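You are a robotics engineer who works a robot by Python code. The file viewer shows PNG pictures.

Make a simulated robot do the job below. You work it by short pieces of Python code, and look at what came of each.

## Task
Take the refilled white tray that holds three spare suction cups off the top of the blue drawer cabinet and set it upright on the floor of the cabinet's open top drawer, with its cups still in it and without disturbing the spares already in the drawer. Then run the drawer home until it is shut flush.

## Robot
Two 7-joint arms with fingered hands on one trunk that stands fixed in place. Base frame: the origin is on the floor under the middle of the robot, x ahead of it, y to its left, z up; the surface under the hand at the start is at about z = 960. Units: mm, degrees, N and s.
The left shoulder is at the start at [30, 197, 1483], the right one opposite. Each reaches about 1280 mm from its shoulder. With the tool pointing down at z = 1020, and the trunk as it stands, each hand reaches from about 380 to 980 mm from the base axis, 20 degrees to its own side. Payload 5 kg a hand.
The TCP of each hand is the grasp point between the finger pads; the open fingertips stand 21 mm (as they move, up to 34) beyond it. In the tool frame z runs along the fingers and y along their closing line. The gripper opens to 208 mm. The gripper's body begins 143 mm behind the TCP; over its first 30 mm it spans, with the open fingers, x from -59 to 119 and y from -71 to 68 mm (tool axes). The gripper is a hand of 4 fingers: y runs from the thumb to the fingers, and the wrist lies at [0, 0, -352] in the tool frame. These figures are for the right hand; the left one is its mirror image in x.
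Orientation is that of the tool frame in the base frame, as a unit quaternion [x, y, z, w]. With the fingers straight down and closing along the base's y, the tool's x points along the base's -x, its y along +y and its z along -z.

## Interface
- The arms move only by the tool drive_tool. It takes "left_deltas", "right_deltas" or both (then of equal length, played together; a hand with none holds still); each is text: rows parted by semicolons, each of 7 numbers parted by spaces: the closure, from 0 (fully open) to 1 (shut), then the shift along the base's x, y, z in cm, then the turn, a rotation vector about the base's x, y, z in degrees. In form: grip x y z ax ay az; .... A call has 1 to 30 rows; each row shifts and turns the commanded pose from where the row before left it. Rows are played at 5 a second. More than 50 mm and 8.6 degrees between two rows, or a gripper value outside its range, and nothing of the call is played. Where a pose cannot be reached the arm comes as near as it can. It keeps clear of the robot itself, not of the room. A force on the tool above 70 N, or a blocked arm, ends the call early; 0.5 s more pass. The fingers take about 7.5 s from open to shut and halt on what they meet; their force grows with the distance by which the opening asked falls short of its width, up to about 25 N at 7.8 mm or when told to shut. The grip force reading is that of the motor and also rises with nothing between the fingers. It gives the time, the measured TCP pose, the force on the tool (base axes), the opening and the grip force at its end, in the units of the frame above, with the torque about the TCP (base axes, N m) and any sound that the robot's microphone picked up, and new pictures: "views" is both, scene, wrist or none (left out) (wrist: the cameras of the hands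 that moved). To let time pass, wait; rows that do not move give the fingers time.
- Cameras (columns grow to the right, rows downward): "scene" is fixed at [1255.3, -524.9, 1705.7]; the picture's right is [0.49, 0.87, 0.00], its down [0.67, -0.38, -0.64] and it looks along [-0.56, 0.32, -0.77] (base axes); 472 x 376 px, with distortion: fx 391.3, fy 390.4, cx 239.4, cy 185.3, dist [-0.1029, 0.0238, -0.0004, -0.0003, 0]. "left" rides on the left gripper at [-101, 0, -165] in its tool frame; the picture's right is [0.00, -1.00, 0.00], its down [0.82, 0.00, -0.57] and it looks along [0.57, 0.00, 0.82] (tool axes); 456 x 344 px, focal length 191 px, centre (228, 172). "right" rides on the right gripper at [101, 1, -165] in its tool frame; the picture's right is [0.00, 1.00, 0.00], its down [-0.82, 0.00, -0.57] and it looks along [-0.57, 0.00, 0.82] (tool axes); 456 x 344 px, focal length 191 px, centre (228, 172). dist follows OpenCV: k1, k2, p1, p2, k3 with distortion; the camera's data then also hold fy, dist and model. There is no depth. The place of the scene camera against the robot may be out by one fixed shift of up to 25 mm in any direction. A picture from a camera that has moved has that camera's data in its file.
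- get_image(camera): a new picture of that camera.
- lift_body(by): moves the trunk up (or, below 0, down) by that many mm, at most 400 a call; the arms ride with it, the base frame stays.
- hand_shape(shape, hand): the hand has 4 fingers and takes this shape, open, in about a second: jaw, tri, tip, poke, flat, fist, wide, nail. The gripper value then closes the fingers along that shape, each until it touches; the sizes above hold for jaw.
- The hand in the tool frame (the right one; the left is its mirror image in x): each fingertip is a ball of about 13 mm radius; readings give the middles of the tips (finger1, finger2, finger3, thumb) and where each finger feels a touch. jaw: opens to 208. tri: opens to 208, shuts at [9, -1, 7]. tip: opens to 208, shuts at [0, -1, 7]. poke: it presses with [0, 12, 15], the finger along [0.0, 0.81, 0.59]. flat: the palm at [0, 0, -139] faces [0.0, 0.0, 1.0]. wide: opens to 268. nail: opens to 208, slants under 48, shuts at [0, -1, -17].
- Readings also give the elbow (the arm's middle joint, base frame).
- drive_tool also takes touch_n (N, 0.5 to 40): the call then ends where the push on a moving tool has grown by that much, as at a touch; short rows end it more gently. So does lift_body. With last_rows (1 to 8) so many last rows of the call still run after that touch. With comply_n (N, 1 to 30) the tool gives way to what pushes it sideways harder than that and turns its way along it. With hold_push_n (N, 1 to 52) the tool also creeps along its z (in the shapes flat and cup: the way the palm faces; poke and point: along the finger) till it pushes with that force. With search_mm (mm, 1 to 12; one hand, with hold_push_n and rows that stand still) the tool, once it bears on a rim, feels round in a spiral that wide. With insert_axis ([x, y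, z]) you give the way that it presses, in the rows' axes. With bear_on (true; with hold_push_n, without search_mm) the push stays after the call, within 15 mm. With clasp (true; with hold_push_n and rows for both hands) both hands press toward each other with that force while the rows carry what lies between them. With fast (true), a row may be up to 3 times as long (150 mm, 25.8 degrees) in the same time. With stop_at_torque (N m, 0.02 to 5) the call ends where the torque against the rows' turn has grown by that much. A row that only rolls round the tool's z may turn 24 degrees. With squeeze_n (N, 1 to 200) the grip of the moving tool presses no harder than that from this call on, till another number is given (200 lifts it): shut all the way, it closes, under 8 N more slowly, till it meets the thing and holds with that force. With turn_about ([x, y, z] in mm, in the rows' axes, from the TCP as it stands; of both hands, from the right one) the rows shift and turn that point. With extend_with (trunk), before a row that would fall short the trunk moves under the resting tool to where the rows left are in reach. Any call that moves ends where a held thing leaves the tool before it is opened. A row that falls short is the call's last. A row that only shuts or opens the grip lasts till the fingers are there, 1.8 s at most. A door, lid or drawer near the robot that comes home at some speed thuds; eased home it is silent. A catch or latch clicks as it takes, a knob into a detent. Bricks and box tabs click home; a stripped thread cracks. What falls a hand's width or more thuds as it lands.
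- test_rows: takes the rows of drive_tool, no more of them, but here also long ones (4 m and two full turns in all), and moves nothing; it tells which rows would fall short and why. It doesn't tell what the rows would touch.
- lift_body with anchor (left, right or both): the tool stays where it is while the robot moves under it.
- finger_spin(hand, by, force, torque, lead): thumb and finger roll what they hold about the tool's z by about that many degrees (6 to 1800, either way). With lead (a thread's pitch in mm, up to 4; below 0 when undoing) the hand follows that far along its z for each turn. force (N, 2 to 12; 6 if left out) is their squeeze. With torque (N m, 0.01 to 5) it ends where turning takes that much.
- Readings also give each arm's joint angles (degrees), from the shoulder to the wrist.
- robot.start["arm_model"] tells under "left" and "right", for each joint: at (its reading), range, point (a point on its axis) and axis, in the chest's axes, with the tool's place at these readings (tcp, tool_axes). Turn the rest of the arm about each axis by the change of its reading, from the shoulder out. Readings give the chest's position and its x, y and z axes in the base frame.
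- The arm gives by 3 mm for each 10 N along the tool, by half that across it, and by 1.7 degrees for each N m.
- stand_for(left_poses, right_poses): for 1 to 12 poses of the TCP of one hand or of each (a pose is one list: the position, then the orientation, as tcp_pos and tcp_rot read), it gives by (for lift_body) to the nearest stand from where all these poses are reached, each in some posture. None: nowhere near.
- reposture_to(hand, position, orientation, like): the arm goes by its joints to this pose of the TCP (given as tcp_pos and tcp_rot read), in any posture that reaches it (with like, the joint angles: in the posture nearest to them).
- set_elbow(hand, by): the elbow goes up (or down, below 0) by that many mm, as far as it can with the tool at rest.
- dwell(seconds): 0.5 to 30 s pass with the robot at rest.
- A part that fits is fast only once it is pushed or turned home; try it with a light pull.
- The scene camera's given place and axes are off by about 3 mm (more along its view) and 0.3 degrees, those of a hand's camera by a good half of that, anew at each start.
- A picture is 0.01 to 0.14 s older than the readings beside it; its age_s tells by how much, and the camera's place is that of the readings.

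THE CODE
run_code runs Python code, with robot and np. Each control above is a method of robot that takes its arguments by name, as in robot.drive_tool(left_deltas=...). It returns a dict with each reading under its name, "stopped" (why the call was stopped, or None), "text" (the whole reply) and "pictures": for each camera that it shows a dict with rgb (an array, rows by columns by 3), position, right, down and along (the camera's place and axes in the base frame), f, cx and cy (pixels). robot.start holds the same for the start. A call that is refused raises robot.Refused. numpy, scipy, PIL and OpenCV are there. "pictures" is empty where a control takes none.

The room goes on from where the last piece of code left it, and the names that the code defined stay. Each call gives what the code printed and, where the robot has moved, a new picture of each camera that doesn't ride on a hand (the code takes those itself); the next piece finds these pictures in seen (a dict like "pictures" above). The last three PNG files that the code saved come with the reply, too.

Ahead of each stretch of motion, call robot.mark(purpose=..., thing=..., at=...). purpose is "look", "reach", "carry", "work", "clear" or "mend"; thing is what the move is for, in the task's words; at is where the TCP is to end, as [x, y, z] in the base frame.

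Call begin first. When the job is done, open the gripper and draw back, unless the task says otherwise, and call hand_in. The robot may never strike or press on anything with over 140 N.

Request:
begin()

```text
The code runs in /workdir/runs/start0.
t: 0.0
left_tcp_pos: [755.9, 61.8, 1263.1]
left_tcp_rot: [0.0, 1.0, 0.0, 0.0]
left_ft_force: [0.0, 0.0, -0.1]
left_ft_torque: [-0.03, -0.04, -0.01]
left_grip_width: 207.9
left_grip_force: 0.1
left_shape: jaw
left_fingertips: [[-36.5, 117.8, 8.0], [0.0, 116.7, 8.1], [37.0, 117.1, 8.7], [-1.0, -119.4, 6.0]]
left_joint angles: [-19.4, 44.1, -9.0, 83.3, -15.7, 58.3, 111.5]
left_elbow: [373.1, 198.2, 1814.9]
right_tcp_pos: [569.8, -449.3, 1153.7]
right_tcp_rot: [0.0, 1.0, 0.001, 0.0]
right_ft_force: [-0.7, -0.2, 0.5]
right_ft_torque: [0.03, -0.01, 0.01]
right_grip_width: 207.9
right_grip_force: 0.1
right_shape: jaw
right_fingertips: [[37.6, 116.8, 9.3], [-0.3, 114.8, 8.9], [-37.1, 116.8, 9.3], [-0.3, -119.0, 6.4]]
right_joint angles: [12.2, 26.8, -13.3, 111.5, -21.3, 35.9, -97.1]
right_elbow: [276.4, -394.8, 1845.7]
trunk travel left (down, up): [-335.0, 155.0]
chest position: [7.5, -1.6, 1481.2]
chest axes: [[1.0, -0.0002, -0.0041], [0.0002, 1.0, 0.0013], [0.0041, -0.0013, 1.0]]
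at 0 s; pictures: scene
```

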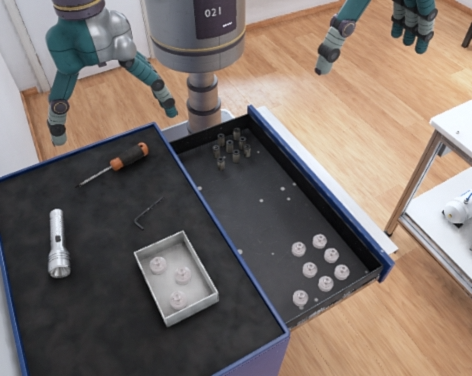

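```python
from PIL import Image
import json
print({k:v for k,v in robot.start.items() if k not in('pictures','text')})
P={}
for c in ['scene','left','right']:
    r=robot.get_image(camera=c)
    print(r['text'] if 'text' in r else r.keys())
    p=r['pictures'][c]; P[c]=p
    print({k:v for k,v in p.items() if k!='rgb'})
    im=Image.fromarray(p['rgb']); im.resize((im.width*3,im.height*3),Image.LANCZOS).save(c+'.png')
```

```text
{'stopped': None, 't': 0.0, 'left_tcp_pos': [755.9, 61.8, 1263.1], 'left_tcp_rot': [0.0, 1.0, 0.0, 0.0], 'left_ft_force': [0.0, 0.0, -0.1], 'left_ft_torque': [-0.03, -0.04, -0.01], 'left_grip_width': 207.9, 'left_grip_force': 0.1, 'left_shape': 'jaw', 'left_fingertips': [[-36.5, 117.8, 8.0], [0.0, 116.7, 8.1], [37.0, 117.1, 8.7], [-1.0, -119.4, 6.0]], 'left_joint angles': [-19.4, 44.1, -9.0, 83.3, -15.7, 58.3, 111.5], 'left_elbow': [373.1, 198.2, 1814.9], 'right_tcp_pos': [569.8, -449.3, 1153.7], 'right_tcp_rot': [0.0, 1.0, 0.001, 0.0], 'right_ft_force': [-0.7, -0.2, 0.5], 'right_ft_torque': [0.03, -0.01, 0.01], 'right_grip_width': 207.9, 'right_grip_force': 0.1, 'right_shape': 'jaw', 'right_fingertips': [[37.6, 116.8, 9.3], [-0.3, 114.8, 8.9], [-37.1, 116.8, 9.3], [-0.3, -119.0, 6.4]], 'right_joint angles': [12.2, 26.8, -13.3, 111.5, -21.3, 35.9, -97.1], 'right_elbow': [276.4, -394.8, 1845.7], 'trunk travel left (down, up)': [-335.0, 155.0], 'chest position': [7.5, -1.6, 1481.2], 'chest axes': [[1.0, -0.0002, -0.0041], [0.0002, 1.0, 0.0013], [0.0041, -0.0013, 1.0]], 'arm_model': {'left': {'at': [-19.36, 44.11, -9.0, 83.25, -15.71, 58.28, 111.52], 'range': [[-129.0, 129.0], [-84.0, 118.0], [-147.0, 147.0], [2.0, 147.0], [-164.0, 164.0], [-115.0, 115.0], [-172.0, 172.0]], 'point': [[24.6, 137.5, -165.6], [23.9, 198.8, 1.6], [117.7, 203.1, 110.1],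 [367.7, 199.5, 337.0], [504.4, 158.2, 299.0], [743.2, 64.2, 143.1], [743.7, 64.1, 73.1]], 'axis': [[-0.0039, 0.3441, 0.9389], [0.3329, 0.8858, -0.3233], [-0.6536, -0.0304, -0.7562], [0.2225, 0.9473, -0.2303], [-0.7952, 0.313, 0.5193], [0.3669, 0.9302, 0.0012], [-0.0074, 0.0017, 1.0]], 'slides': [False, False, False, False, False, False, False], 'tcp': [745.8, 63.6, -209.1], 'tool_axes': [[-1.0, 0.0002, -0.0074], [0.0002, 1.0, -0.0017], [0.0074, -0.0017, -1.0]]}, 'right': {'at': [12.22, 26.76, -13.33, 111.47, -21.28, 35.86, -97.14], 'range': [[-129.0, 129.0], [-84.0, 118.0], [-147.0, 147.0], [2.0, 147.0], [-164.0, 164.0], [-115.0, 115.0], [-172.0, 172.0]], 'point': [[24.6, -134.2, -165.2], [23.9, -195.0, 2.1], [86.6, -251.7, 118.1], [267.4, -394.0, 365.2], [380.5, -424.0, 275.1], [556.8, -446.2, 33.0], [557.4, -446.4, -37.0]], 'axis': [[0.0039, 0.3417, -0.9398], [0.2104, 0.9185, 0.3348], [0.4367, -0.3947, 0.8084], [0.4063, 0.8883, 0.2142], [0.5872, -0.0742, -0.8061], [0.1245, 0.9922, -0.0007], [0.0073, -0.0016, -1.0]], 'slides': [False, False, False, False, False, False, False], 'tcp': [559.4, -446.8, -319.2], 'tool_axes': [[-1.0, 0.0001, -0.0073], [0.0001, 1.0, -0.0016], [0.0073, -0.0016, -1.0]]}}}
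taken
{'position': array([1255.3, -524.9, 1705.7]), 'right': array([0.4905, 0.8714, 0.    ]), 'down': array([ 0.6677, -0.3758, -0.6426]), 'along': array([-0.56  ,  0.3152, -0.7662]), 'f': 391.3, 'cx': 239.4, 'cy': 185.3, 'fy': 390.4, 'dist': array([-0.1029,  0.0238, -0.0004, -0.0003,  0.    ]), 'model': 'radial', 'age_s': 0.105}
taken
{'position': array([ 859.4,   59.6, 1428.8]), 'right': array([ 3.e-03, -1.e+00, -5.e-04]), 'down': array([-0.8201, -0.0028,  0.5722]), 'along': array([-0.5722, -0.0013, -0.8201]), 'f': 191.0, 'cx': 228.0, 'cy': 172.0, 'age_s': 0.115}
taken
{'position': array([ 469.4, -449.7, 1318.9]), 'right': array([5.4e-03, 1.0e+00, 4.0e-04]), 'down': array([ 0.8214, -0.0046,  0.5704]), 'along': array([ 0.5704, -0.0027, -0.8214]), 'f': 191.0, 'cx': 228.0, 'cy': 172.0, 'age_s': 0.131}
at 0 s; pictures: scene.png, left.png, right.png
```

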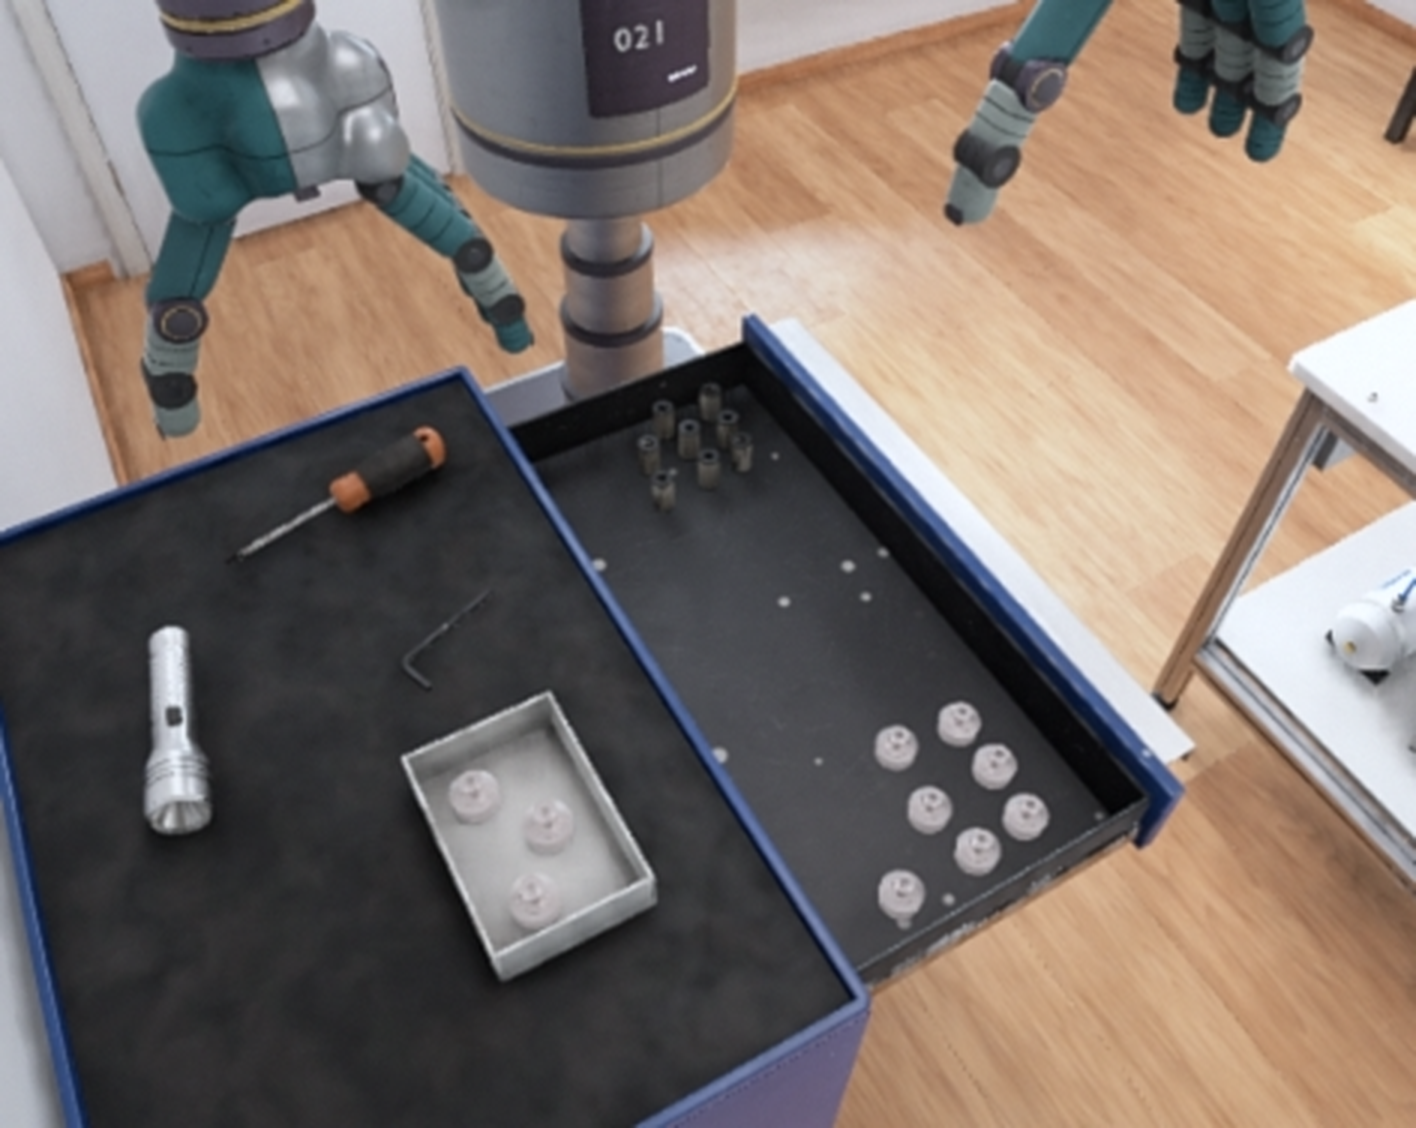

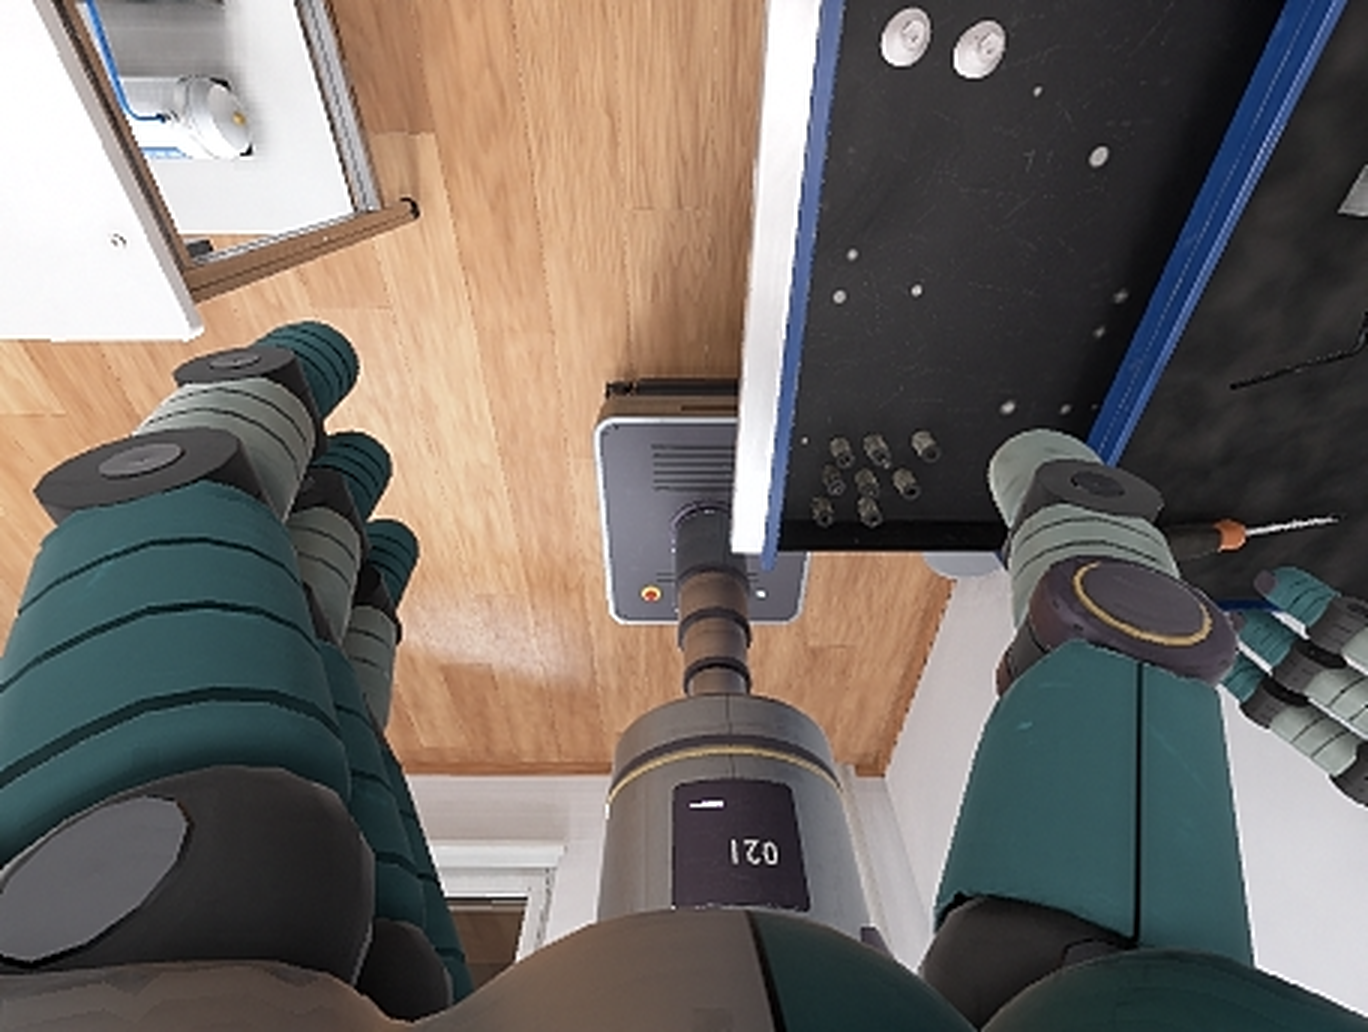

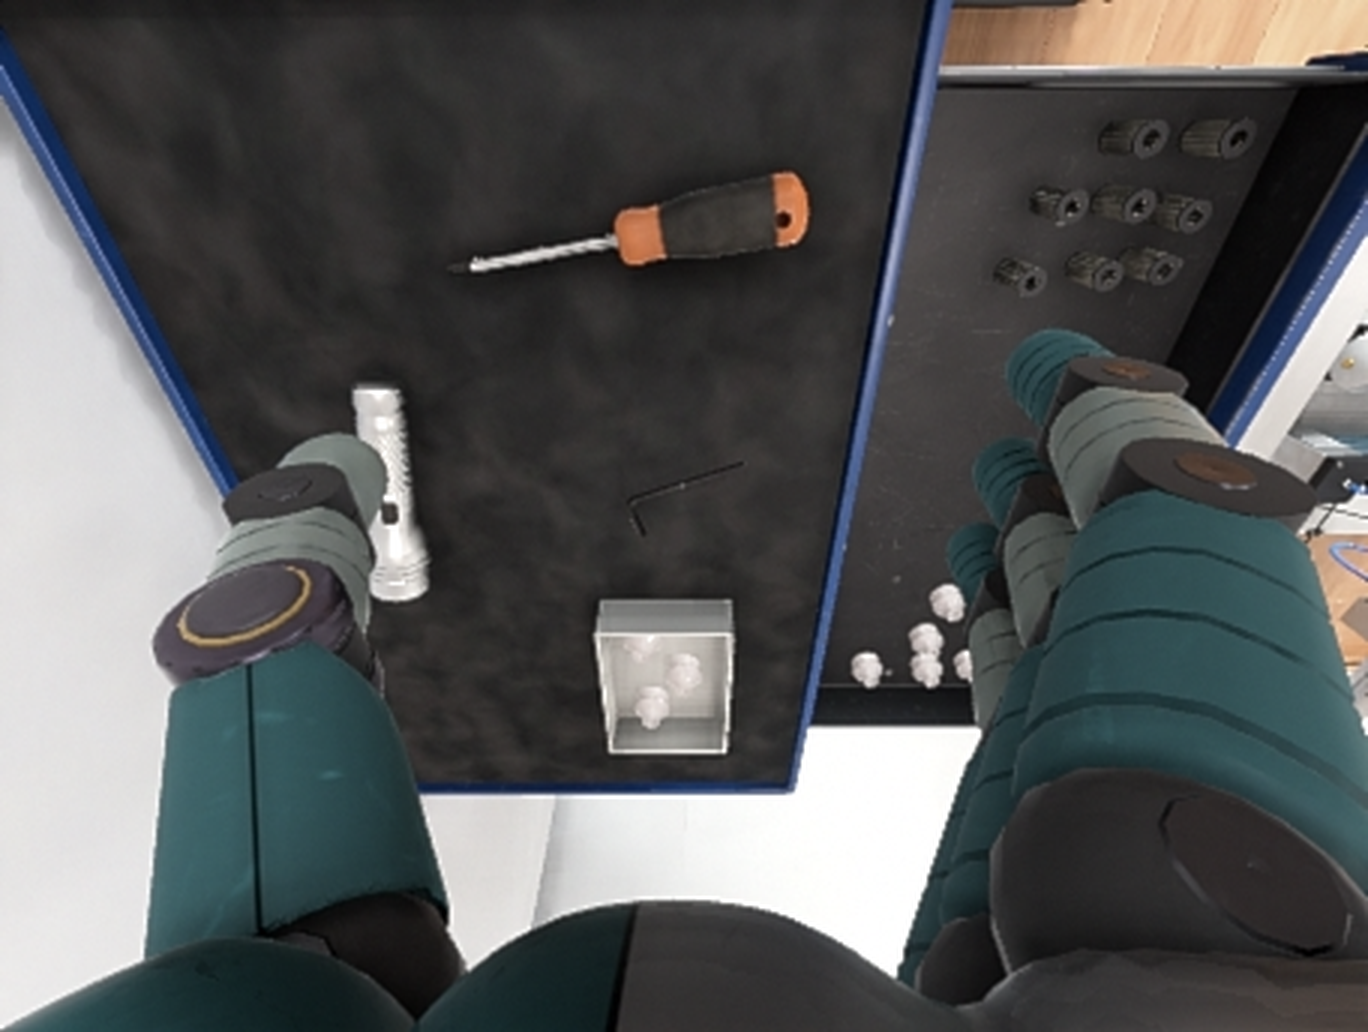

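```python
import cv2
from PIL import ImageDraw
def ray(p,u,v):
    if 'dist' in p:
        K=np.array([[p['f'],0,p['cx']],[0,p['fy'],p['cy']],[0,0,1]])
        x,y=cv2.undistortPoints(np.array([[[u,v]]],float),K,np.array(p['dist'],float))[0,0]
    else:
        x,y=(u-p['cx'])/p['f'],(v-p['cy'])/p['f']
    d=x*np.array(p['right'])+y*np.array(p['down'])+np.array(p['along'])
    return np.array(p['position'],float),d/np.linalg.norm(d)
def onz(p,u,v,z):
    o,d=ray(p,u,v); return o+d*(z-o[2])/d[2]
def proj(p,X):
    d=np.array(X,float)-p['position']
    x,y,z=d@p['right'],d@p['down'],d@p['along']
    x/=z;y/=z
    if 'dist' in p:
        k1,k2,p1,p2,k3=p['dist'];r2=x*x+y*y
        s=1+k1*r2+k2*r2*r2+k3*r2**3
        x,y=x*s+2*p1*x*y+p2*(r2+2*x*x),y*s+p1*(r2+2*y*y)+2*p2*x*y
    return np.array([p['cx']+p['f']*x,p['cy']+p.get('fy',p['f'])*y])
def tri(obs):
    A=np.zeros((3,3));b=np.zeros(3);R=[]
    for p,u,v in obs:
        o,d=ray(p,u,v);M=np.eye(3)-np.outer(d,d);A+=M;b+=M@o;R.append((o,M))
    X=np.linalg.solve(A,b)
    return X.round(1),[round(float(np.linalg.norm(M@(X-o))),1) for o,M in R]
def crop(p,box,s,name,step=10,gamma=1.0,pts=None):
    a=p['rgb'] if isinstance(p,dict) else p
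    a=(255*(a/255.)**gamma).astype(np.uint8)
    im=Image.fromarray(a).crop(box); im=im.resize((im.width*s,im.height*s),Image.BICUBIC)
    d=ImageDraw.Draw(im)
    for u in range((box[0]//step+1)*step,box[2],step):
        x=(u-box[0]+.5)*s; d.line([(x,0),(x,8)],fill='yellow'); d.text((x+2,8),str(u),fill='yellow')
        for v in range((box[1]//step+1)*step,box[3],step):
            y=(v-box[1]+.5)*s; d.ellipse([x-1,y-1,x+1,y+1],fill='yellow')
    for v in range((box[1]//step+1)*step,box[3],step):
        y=(v-box[1]+.5)*s; d.line([(0,y),(8,y)],fill='yellow'); d.text((10,y-5),str(v),fill='yellow')
    if pts is not None:
        for u,v in pts:
            x=(u-box[0]+.5)*s;y=(v-box[1]+.5)*s; d.ellipse([x-3,y-3,x+3,y+3],outline='red')
    im.save(name)
crop(P['scene'],(120,220,240,340),9,'a.png')
crop(P['right'],(185,185,285,275),11,'b.png')
crop(P['scene'],(140,90,410,350),5,'c.png',gamma=0.6,step=20)
```

```text
at 0 s; pictures: a.png, b.png, c.png
```

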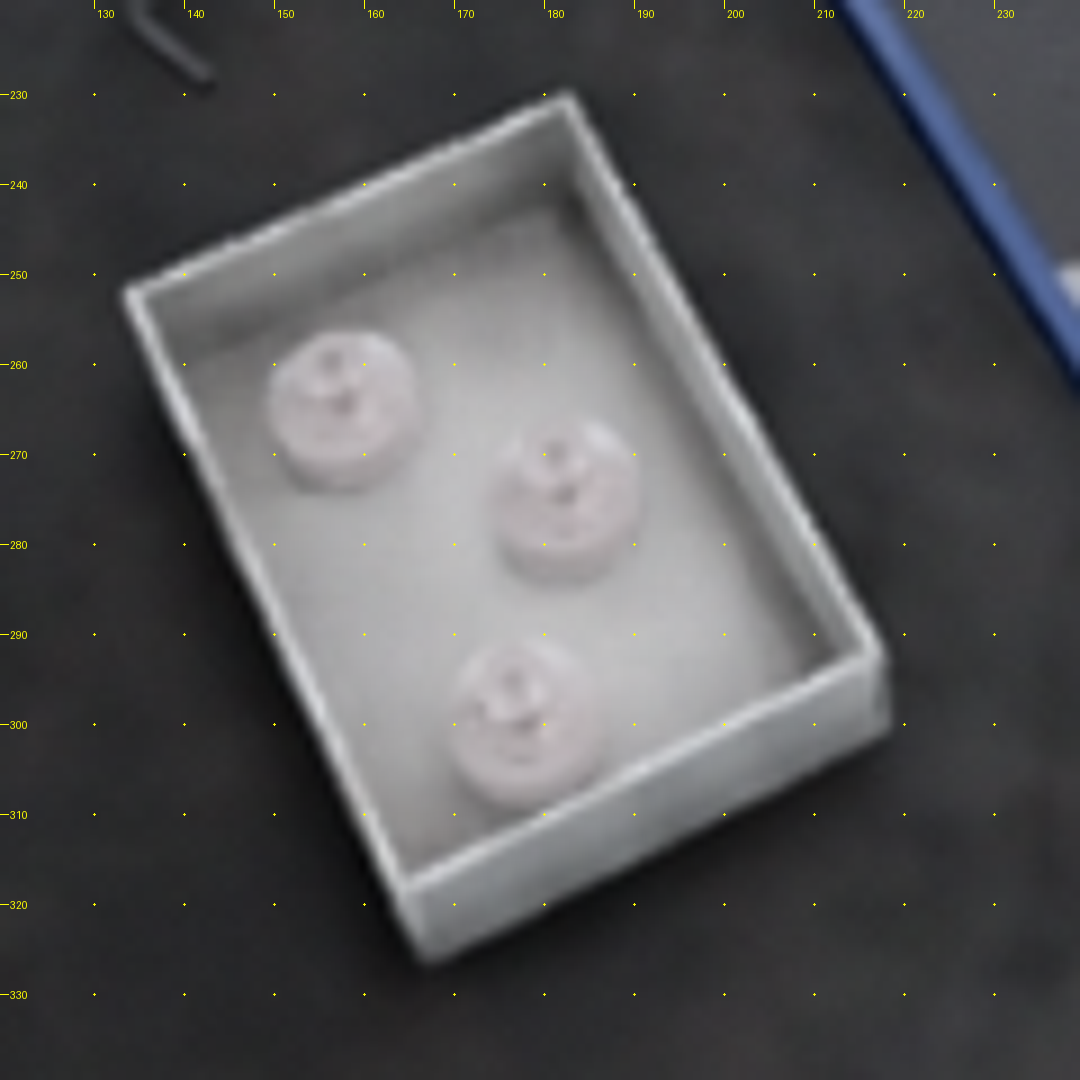

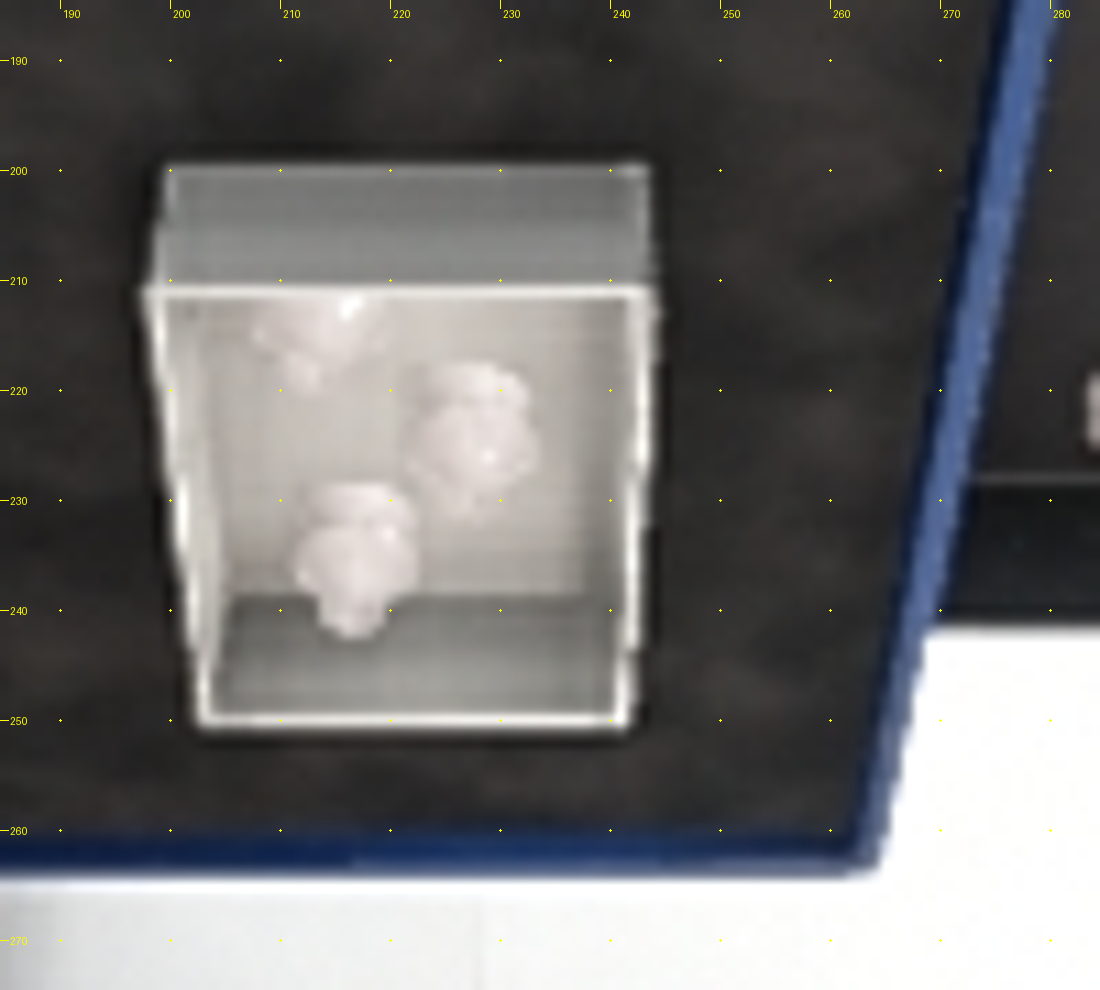

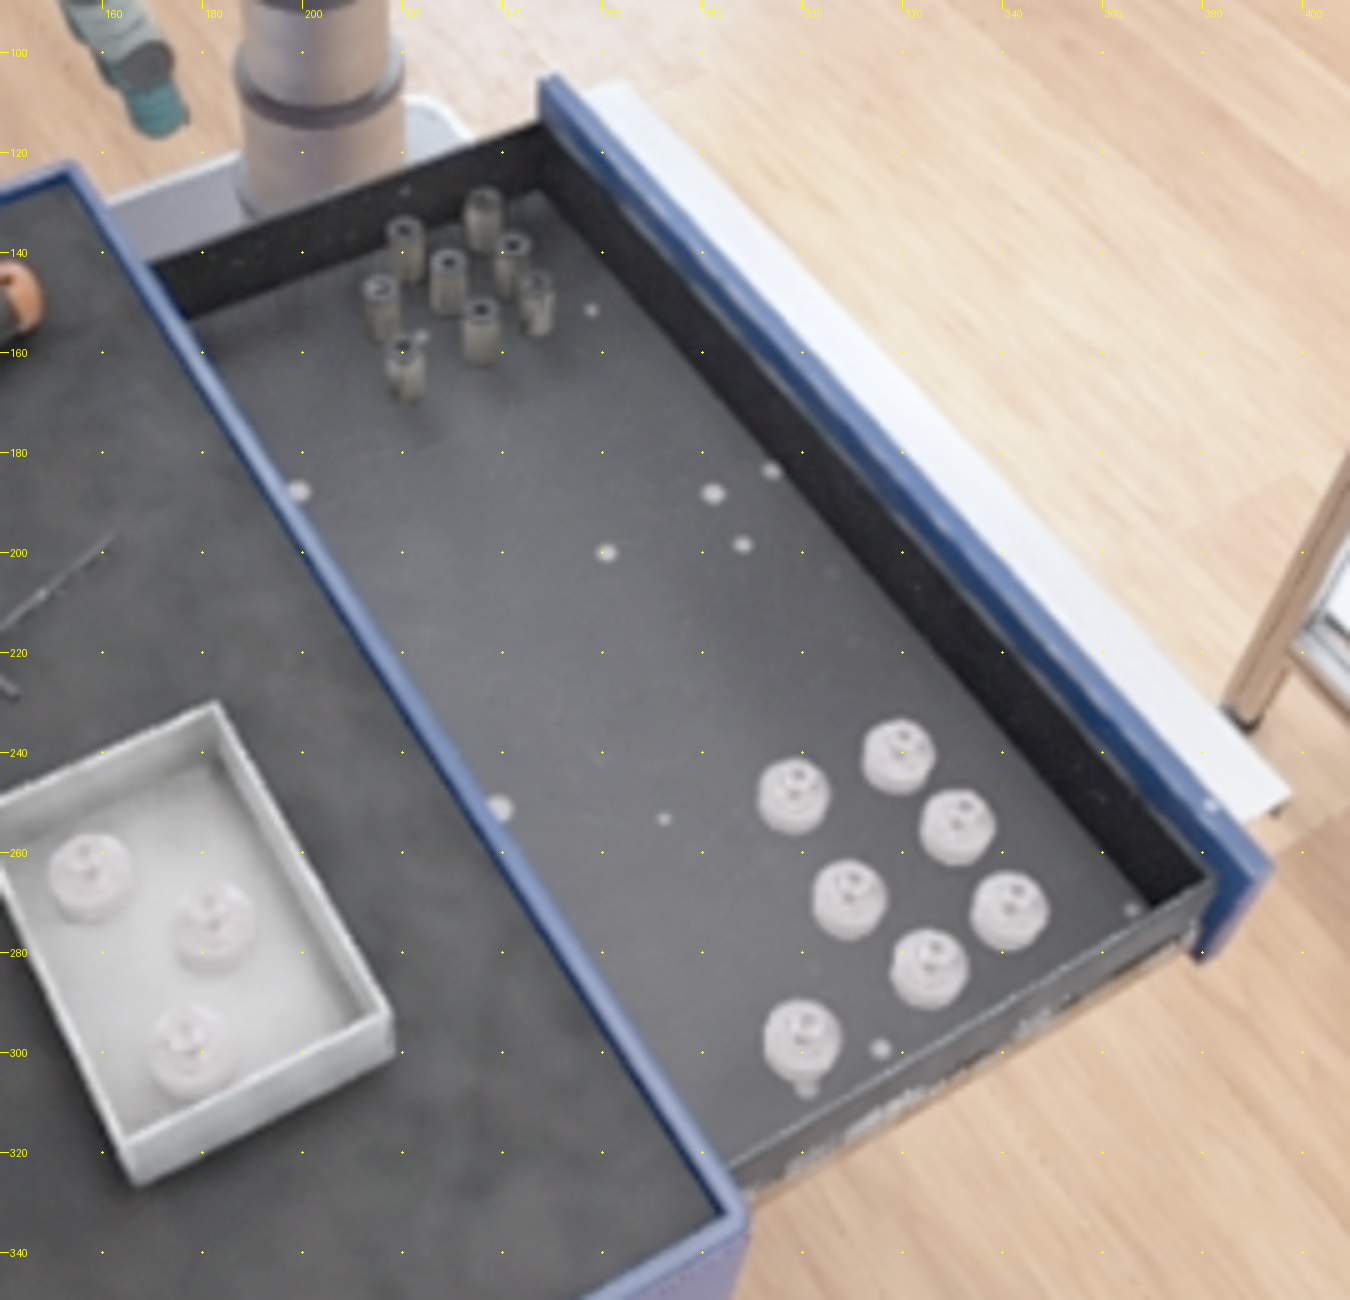

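```python
crop(P['left'],(230,0,456,210),6,'a.png',gamma=0.6,step=10)
crop(P['right'],(256,0,456,160),7,'b.png',gamma=0.6,step=10)
crop(P['scene'],(30,80,190,240),8,'c.png',gamma=0.6,step=10)
```

```text
at 0 s; pictures: a.png, b.png, c.png
```

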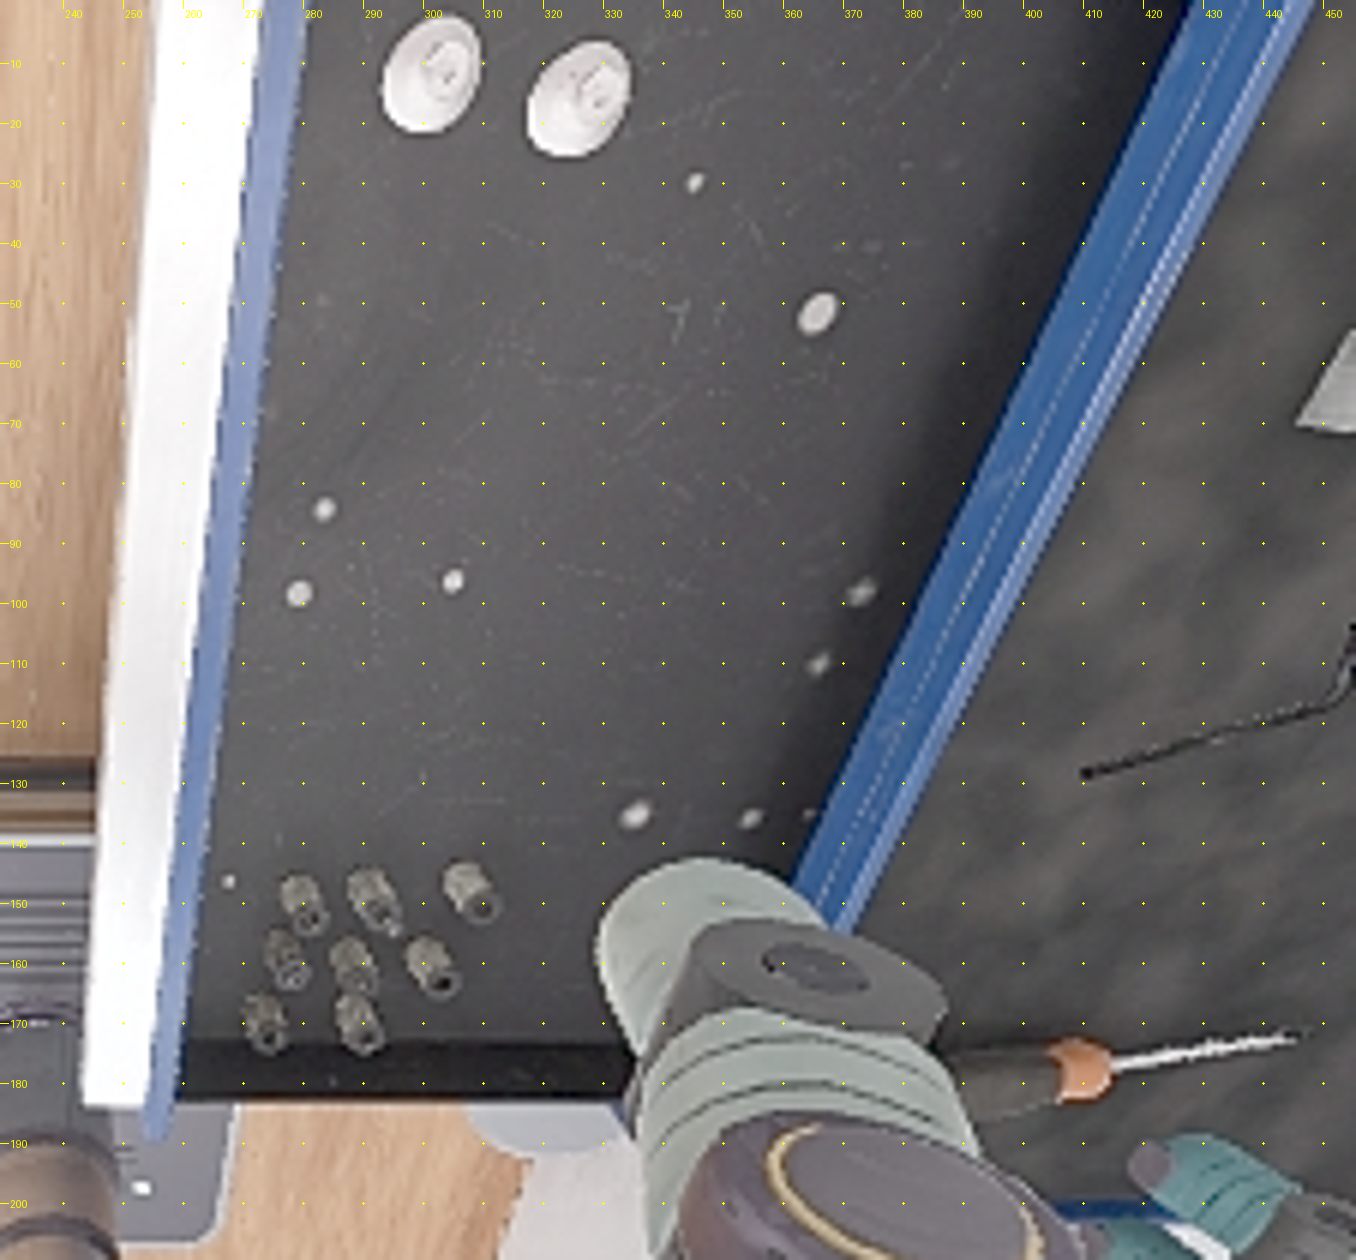

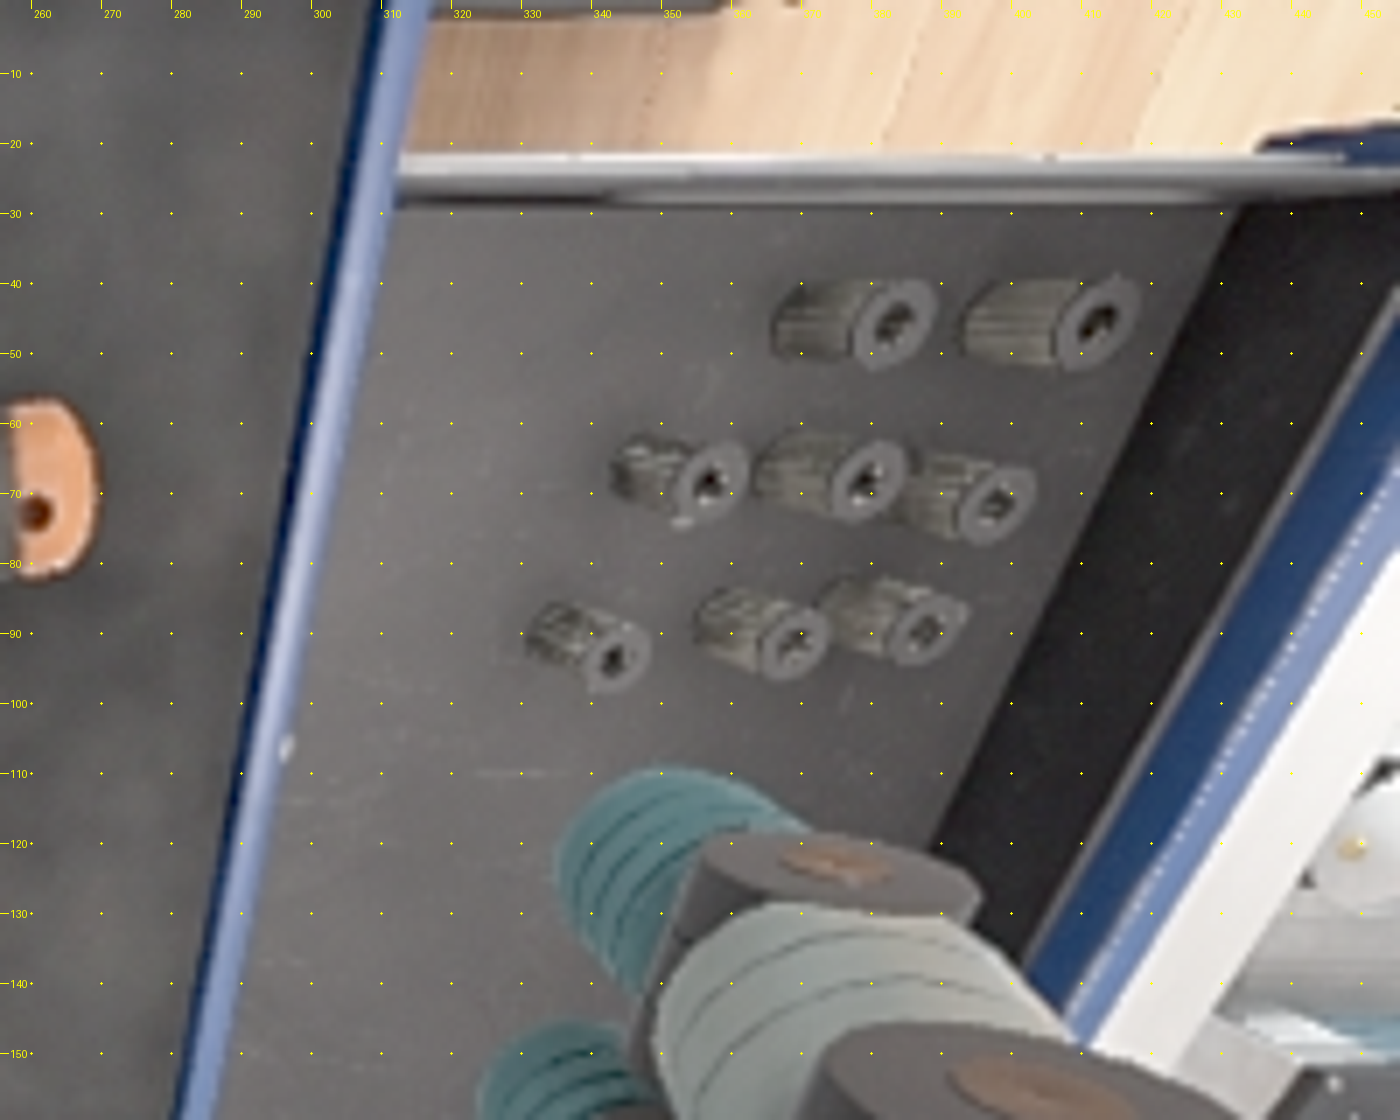

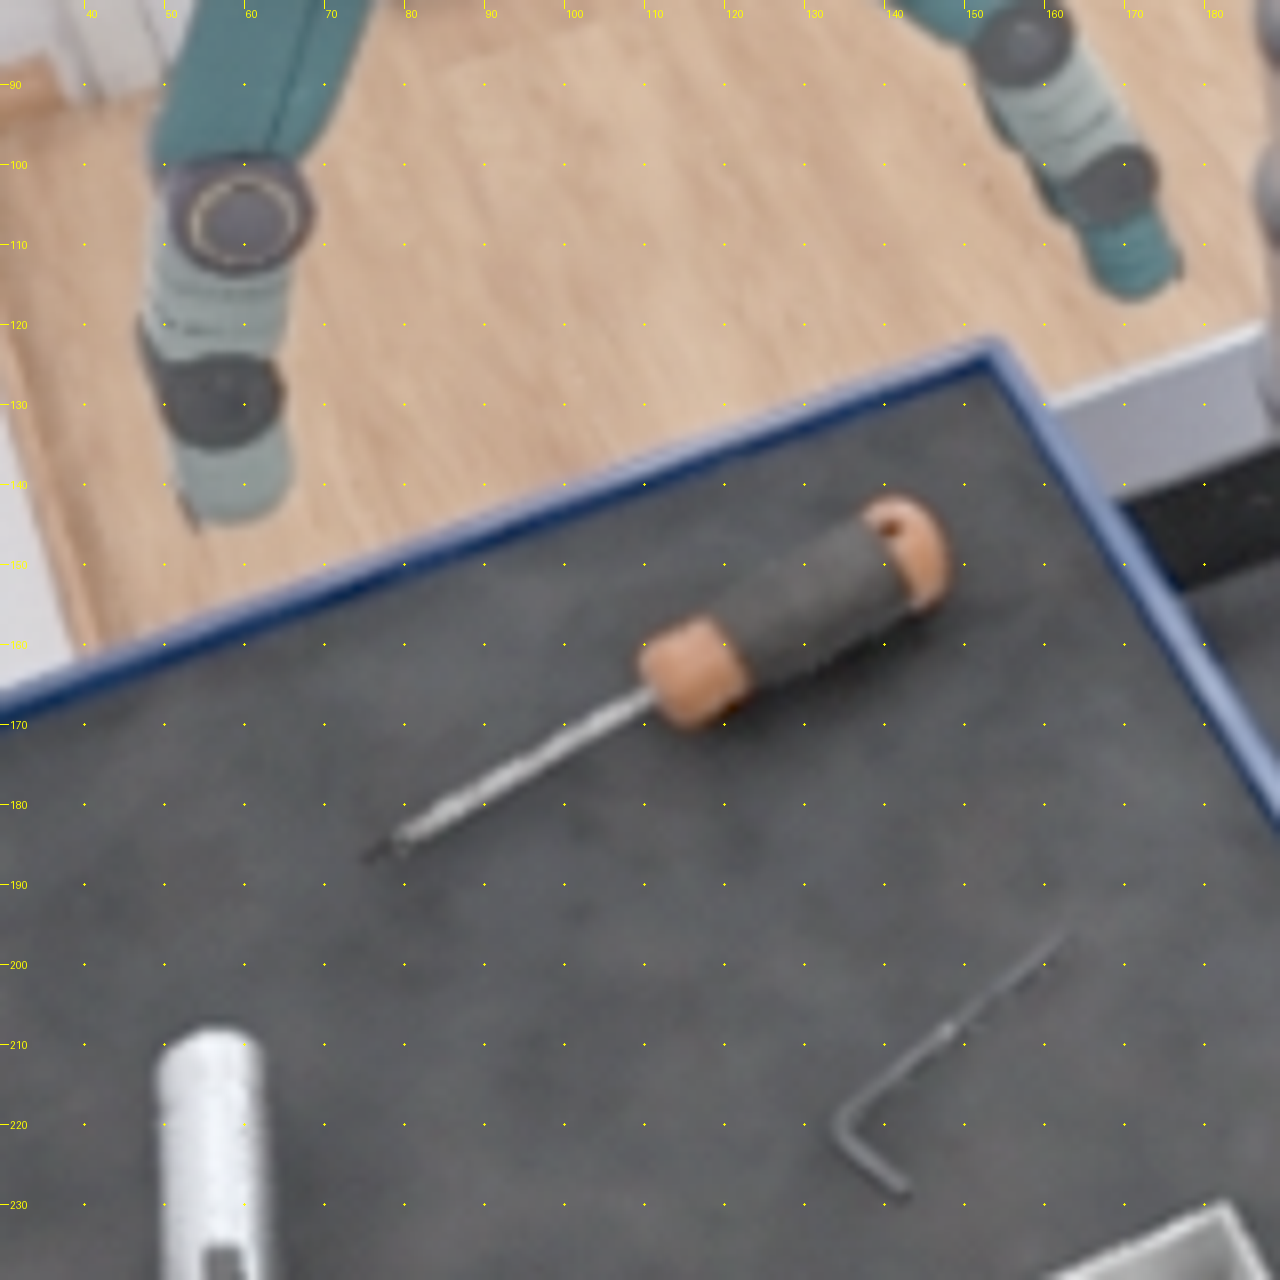

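```python
from scipy.optimize import least_squares
from scipy.spatial.transform import Rotation as Rot
obs={
's1':dict(scene=(236.3,129.3),right=(412.4,45.6),left=(274.3,172.7)),
's2':dict(scene=(220.3,135.3),right=(383.2,45.8),left=(290.8,172.6)),
's3':dict(scene=(242.3,138.5),right=(398,71.5),left=(278.2,161.8)),
's4':dict(scene=(229.3,141.9),right=(379,68.3),left=(290,163.2)),
's5':dict(scene=(215.4,147.2),right=(357,68.3),left=(303.2,163)),
's6':dict(scene=(246.8,146.5),right=(387.8,89.5),left=(281.3,152.6)),
's7':dict(scene=(235.7,151.5),right=(369,91.2),left=(293.2,151.8)),
's8':dict(scene=(220.5,158.8),right=(343,93.3),left=(310,150.5)),
'd1':dict(scene=(282.2,188.2),left=(279.3,98.3)),
'd2':dict(scene=(288,198.4),left=(283.5,84.2)),
'd3':dict(scene=(260.8,200),left=(305,96.3)),
'd4':dict(scene=(272.3,253.2),left=(345.3,29.8)),
'd5':dict(scene=(239.3,251.2),left=(365.7,51.6)),
'd6':dict(scene=(199.2,187.8),left=(335.4,135.2)),
'd7':dict(scene=(257.8,151.5),left=(267.6,146.3)),
'A':dict(scene=(134,252),right=(198.3,211)),
'B':dict(scene=(182.5,230.4),right=(243.3,211)),
'C':dict(scene=(217,292),right=(241.2,250)),
'D':dict(scene=(164.3,318.2),right=(203.2,250)),
'hole':dict(scene=(140.8,145.3),right=(260.6,72.8)),
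'hex':dict(scene=(163,196.5),right=(247.3,154.2),left=(410.5,128.3)),
}
names=list(obs)
def adj(p,sh,rv):
    q=dict(p);R=Rot.from_rotvec(np.radians(rv)).as_matrix()
    q['position']=p['position']+sh
    for k in('right','down','along'): q[k]=R@p[k]
    return q
def cams(x):
    return {c:adj(P[c],x[6*i:6*i+3],x[6*i+3:6*i+6]) for i,c in enumerate(['scene','left','right'])}
def res(x):
    C=cams(x);r=[]
    for i,n in enumerate(names):
        X=x[18+3*i:21+3*i]
        for c,uv in obs[n].items(): r+=list((proj(C[c],X)-uv)/0.4)
    r+=list(x[0:3]/15)+list(x[3:6]/0.25)+list(x[6:9]/1.5)+list(x[9:12]/0.17)+list(x[12:15]/1.5)+list(x[15:18]/0.17)
    return np.array(r)
x0=np.r_[np.zeros(18),np.concatenate([tri([(P[c],*uv) for c,uv in obs[n].items()])[0] for n in names])]
s=least_squares(res,x0);print(s.x[:18].round(2),s.cost)
C=cams(s.x);XS=s.x.copy()
for i,n in enumerate(names): print(n,s.x[18+3*i:21+3*i].round(1))
```

```text
[ 3.590e+00 -8.260e+00 -1.731e+01 -6.000e-02 -1.200e-01 -1.400e-01
 -1.400e-01  1.900e-01 -1.500e-01  3.000e-02  2.000e-02  2.000e-02
  1.000e-01 -1.100e-01  3.200e-01  1.000e-02 -0.000e+00  3.000e-02] 5.072644229463586
s1 [ 480.6 -102.2  888. ]
s2 [ 480.8 -157.8  889. ]
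s3 [ 524.3 -107.5  888.2]
s4 [ 518.5 -148.1  888. ]
s5 [ 518.2 -192.5  887.9]
s6 [ 558.5 -111.9  887.5]
s7 [ 561.5 -150.2  887.6]
s8 [ 565.9 -203.1  887. ]
d1 [717.2 -89.6 849.2]
d2 [755.  -95.5 848.8]
d3 [ 723.1 -163.1  849.1]
d4 [ 877.9 -224.8  849.3]
d5 [ 833.4 -292.5  850. ]
d6 [ 602.8 -290.   850. ]
d7 [561.5 -74.4 849.6]
A [ 805.8 -522.3  997.7]
B [ 806.3 -414.5  997.9]
C [ 964.9 -414.8  997.5]
D [ 964.  -522.6  997.8]
hole [ 512.  -399.8  991.1]
hex [ 671.9 -409.2  961.4]
at 0 s; pictures: none, as the robot has not moved
```

```python
S,L,Rr=C['scene'],C['left'],C['right']
def line_yz(obs):
    # x-parallel edge from image points in several cams -> (y,z)
    A=[];b=[]
    for p,u,v in obs:
        o,d=ray(p,u,v); n=np.array([d[2],-d[1]]);n/=np.linalg.norm(n);A.append(n);b.append(n@o[1:])
    x=np.linalg.lstsq(np.array(A),np.array(b),rcond=None)[0]
    return x.round(1),(np.array(A)@x-b).round(1)
print('cab lip outer top',line_yz([(S,154.3,122),(S,189.5,178),(S,289.3,332),(Rr,317.3,0),(Rr,285.3,159),(L,444,0),(L,368.5,154)]))
print('cab corner far',tri([(S,289.5,333.5),(Rr,264.5,264.2)]))
print('front top inner',line_yz([(S,247.5,105.5),(S,390,265),(L,280.5,0),(L,257.5,189),(Rr,455,64),(Rr,408,147)]))
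print('front top outer',line_yz([(S,251,104.5),(S,394.3,262.5),(L,273,0),(L,253.3,189),(Rr,455,73),(Rr,411.5,149)]))
print('handle outer',line_yz([(S,264,105.5),(S,398,248.5),(L,255.8,0),(L,243.4,183.5),(Rr,455,103),(Rr,422.5,153)]))
print('handle near end',tri([(S,264,105.5),(L,243.4,183.5)]))
print('front near end',tri([(S,251,104.5),(L,253.3,189.3)]))
for n,uv in dict(c1=(319.3,241),c2=(298.3,248.7),c3=(331,255),c4=(309.3,269.3),c5=(341.5,271.5),c6=(325.3,283.3),c7=(300,297.5)).items(): print(n,onz(S,*uv,862).round())
print('floor/front wall',onz(Rr,433,29,849.3),onz(Rr,388,121,849.3),onz(S,247.5,127.5,849.3),onz(S,370,270,849.3))
print('far wall',onz(Rr,275,228,849.3))
print('tray base',onz(Rr,199.5,199.5,960),onz(Rr,243.5,199.5,960),onz(S,167,327,960),onz(S,218.5,300.5,960))
crop(P['scene'],(340,210,420,300),12,'a.png',gamma=0.8)
crop(P['scene'],(230,90,300,150),14,'b.png',gamma=1.5)
crop(P['left'],(225,140,285,200),14,'c.png',gamma=1.5)
```

```text
cab lip outer top (array([-329.2,  967.5]), array([-0.7, -1.9, -1.6,  2.8,  1.2, -0.3,  0.6]))
cab corner far (array([1091.8, -330.9,  967.9]), [1.2, 1.2])
front top inner (array([-42.2, 928.2]), array([ 0.6, -2.3, -0.2,  0.7, -0.8,  2.1]))
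front top outer (array([-28.2, 925. ]), array([ 0.6, -1.6, -0.1,  0.4, -1.4,  2.2]))
handle outer (array([  6. , 924.1]), array([-0.3, -2.2, -0.4,  1.2,  0.8,  1.2]))
handle near end (array([458.9,   7.1, 922. ]), [0.4, 0.4])
front near end (array([437.4, -27.5, 925.4]), [1.2, 1.2])
c1 [ 913. -110.  862.]
c2 [ 905. -168.  862.]
c3 [ 959. -109.  862.]
c4 [ 964. -177.  862.]
c5 [1007. -115.  862.]
c6 [1012. -166.  862.]
c7 [1011. -237.  862.]
floor/front wall [454.7180179  -45.30760419 849.3       ] [641.01708459 -45.90513193 849.3       ] [452.50938939 -46.70768058 849.3       ] [1034.74254866  -46.06890696  849.3       ]
far wall [1053.29910939 -275.54980709  849.3       ]
tray base [ 803.77928901 -523.73133545  960.        ] [ 804.38103663 -411.79332402  960.        ] [ 966.30348628 -524.19306256  960.        ] [ 966.33861969 -414.43934819  960.        ]
at 0 s; pictures: a.png, b.png, c.png
```

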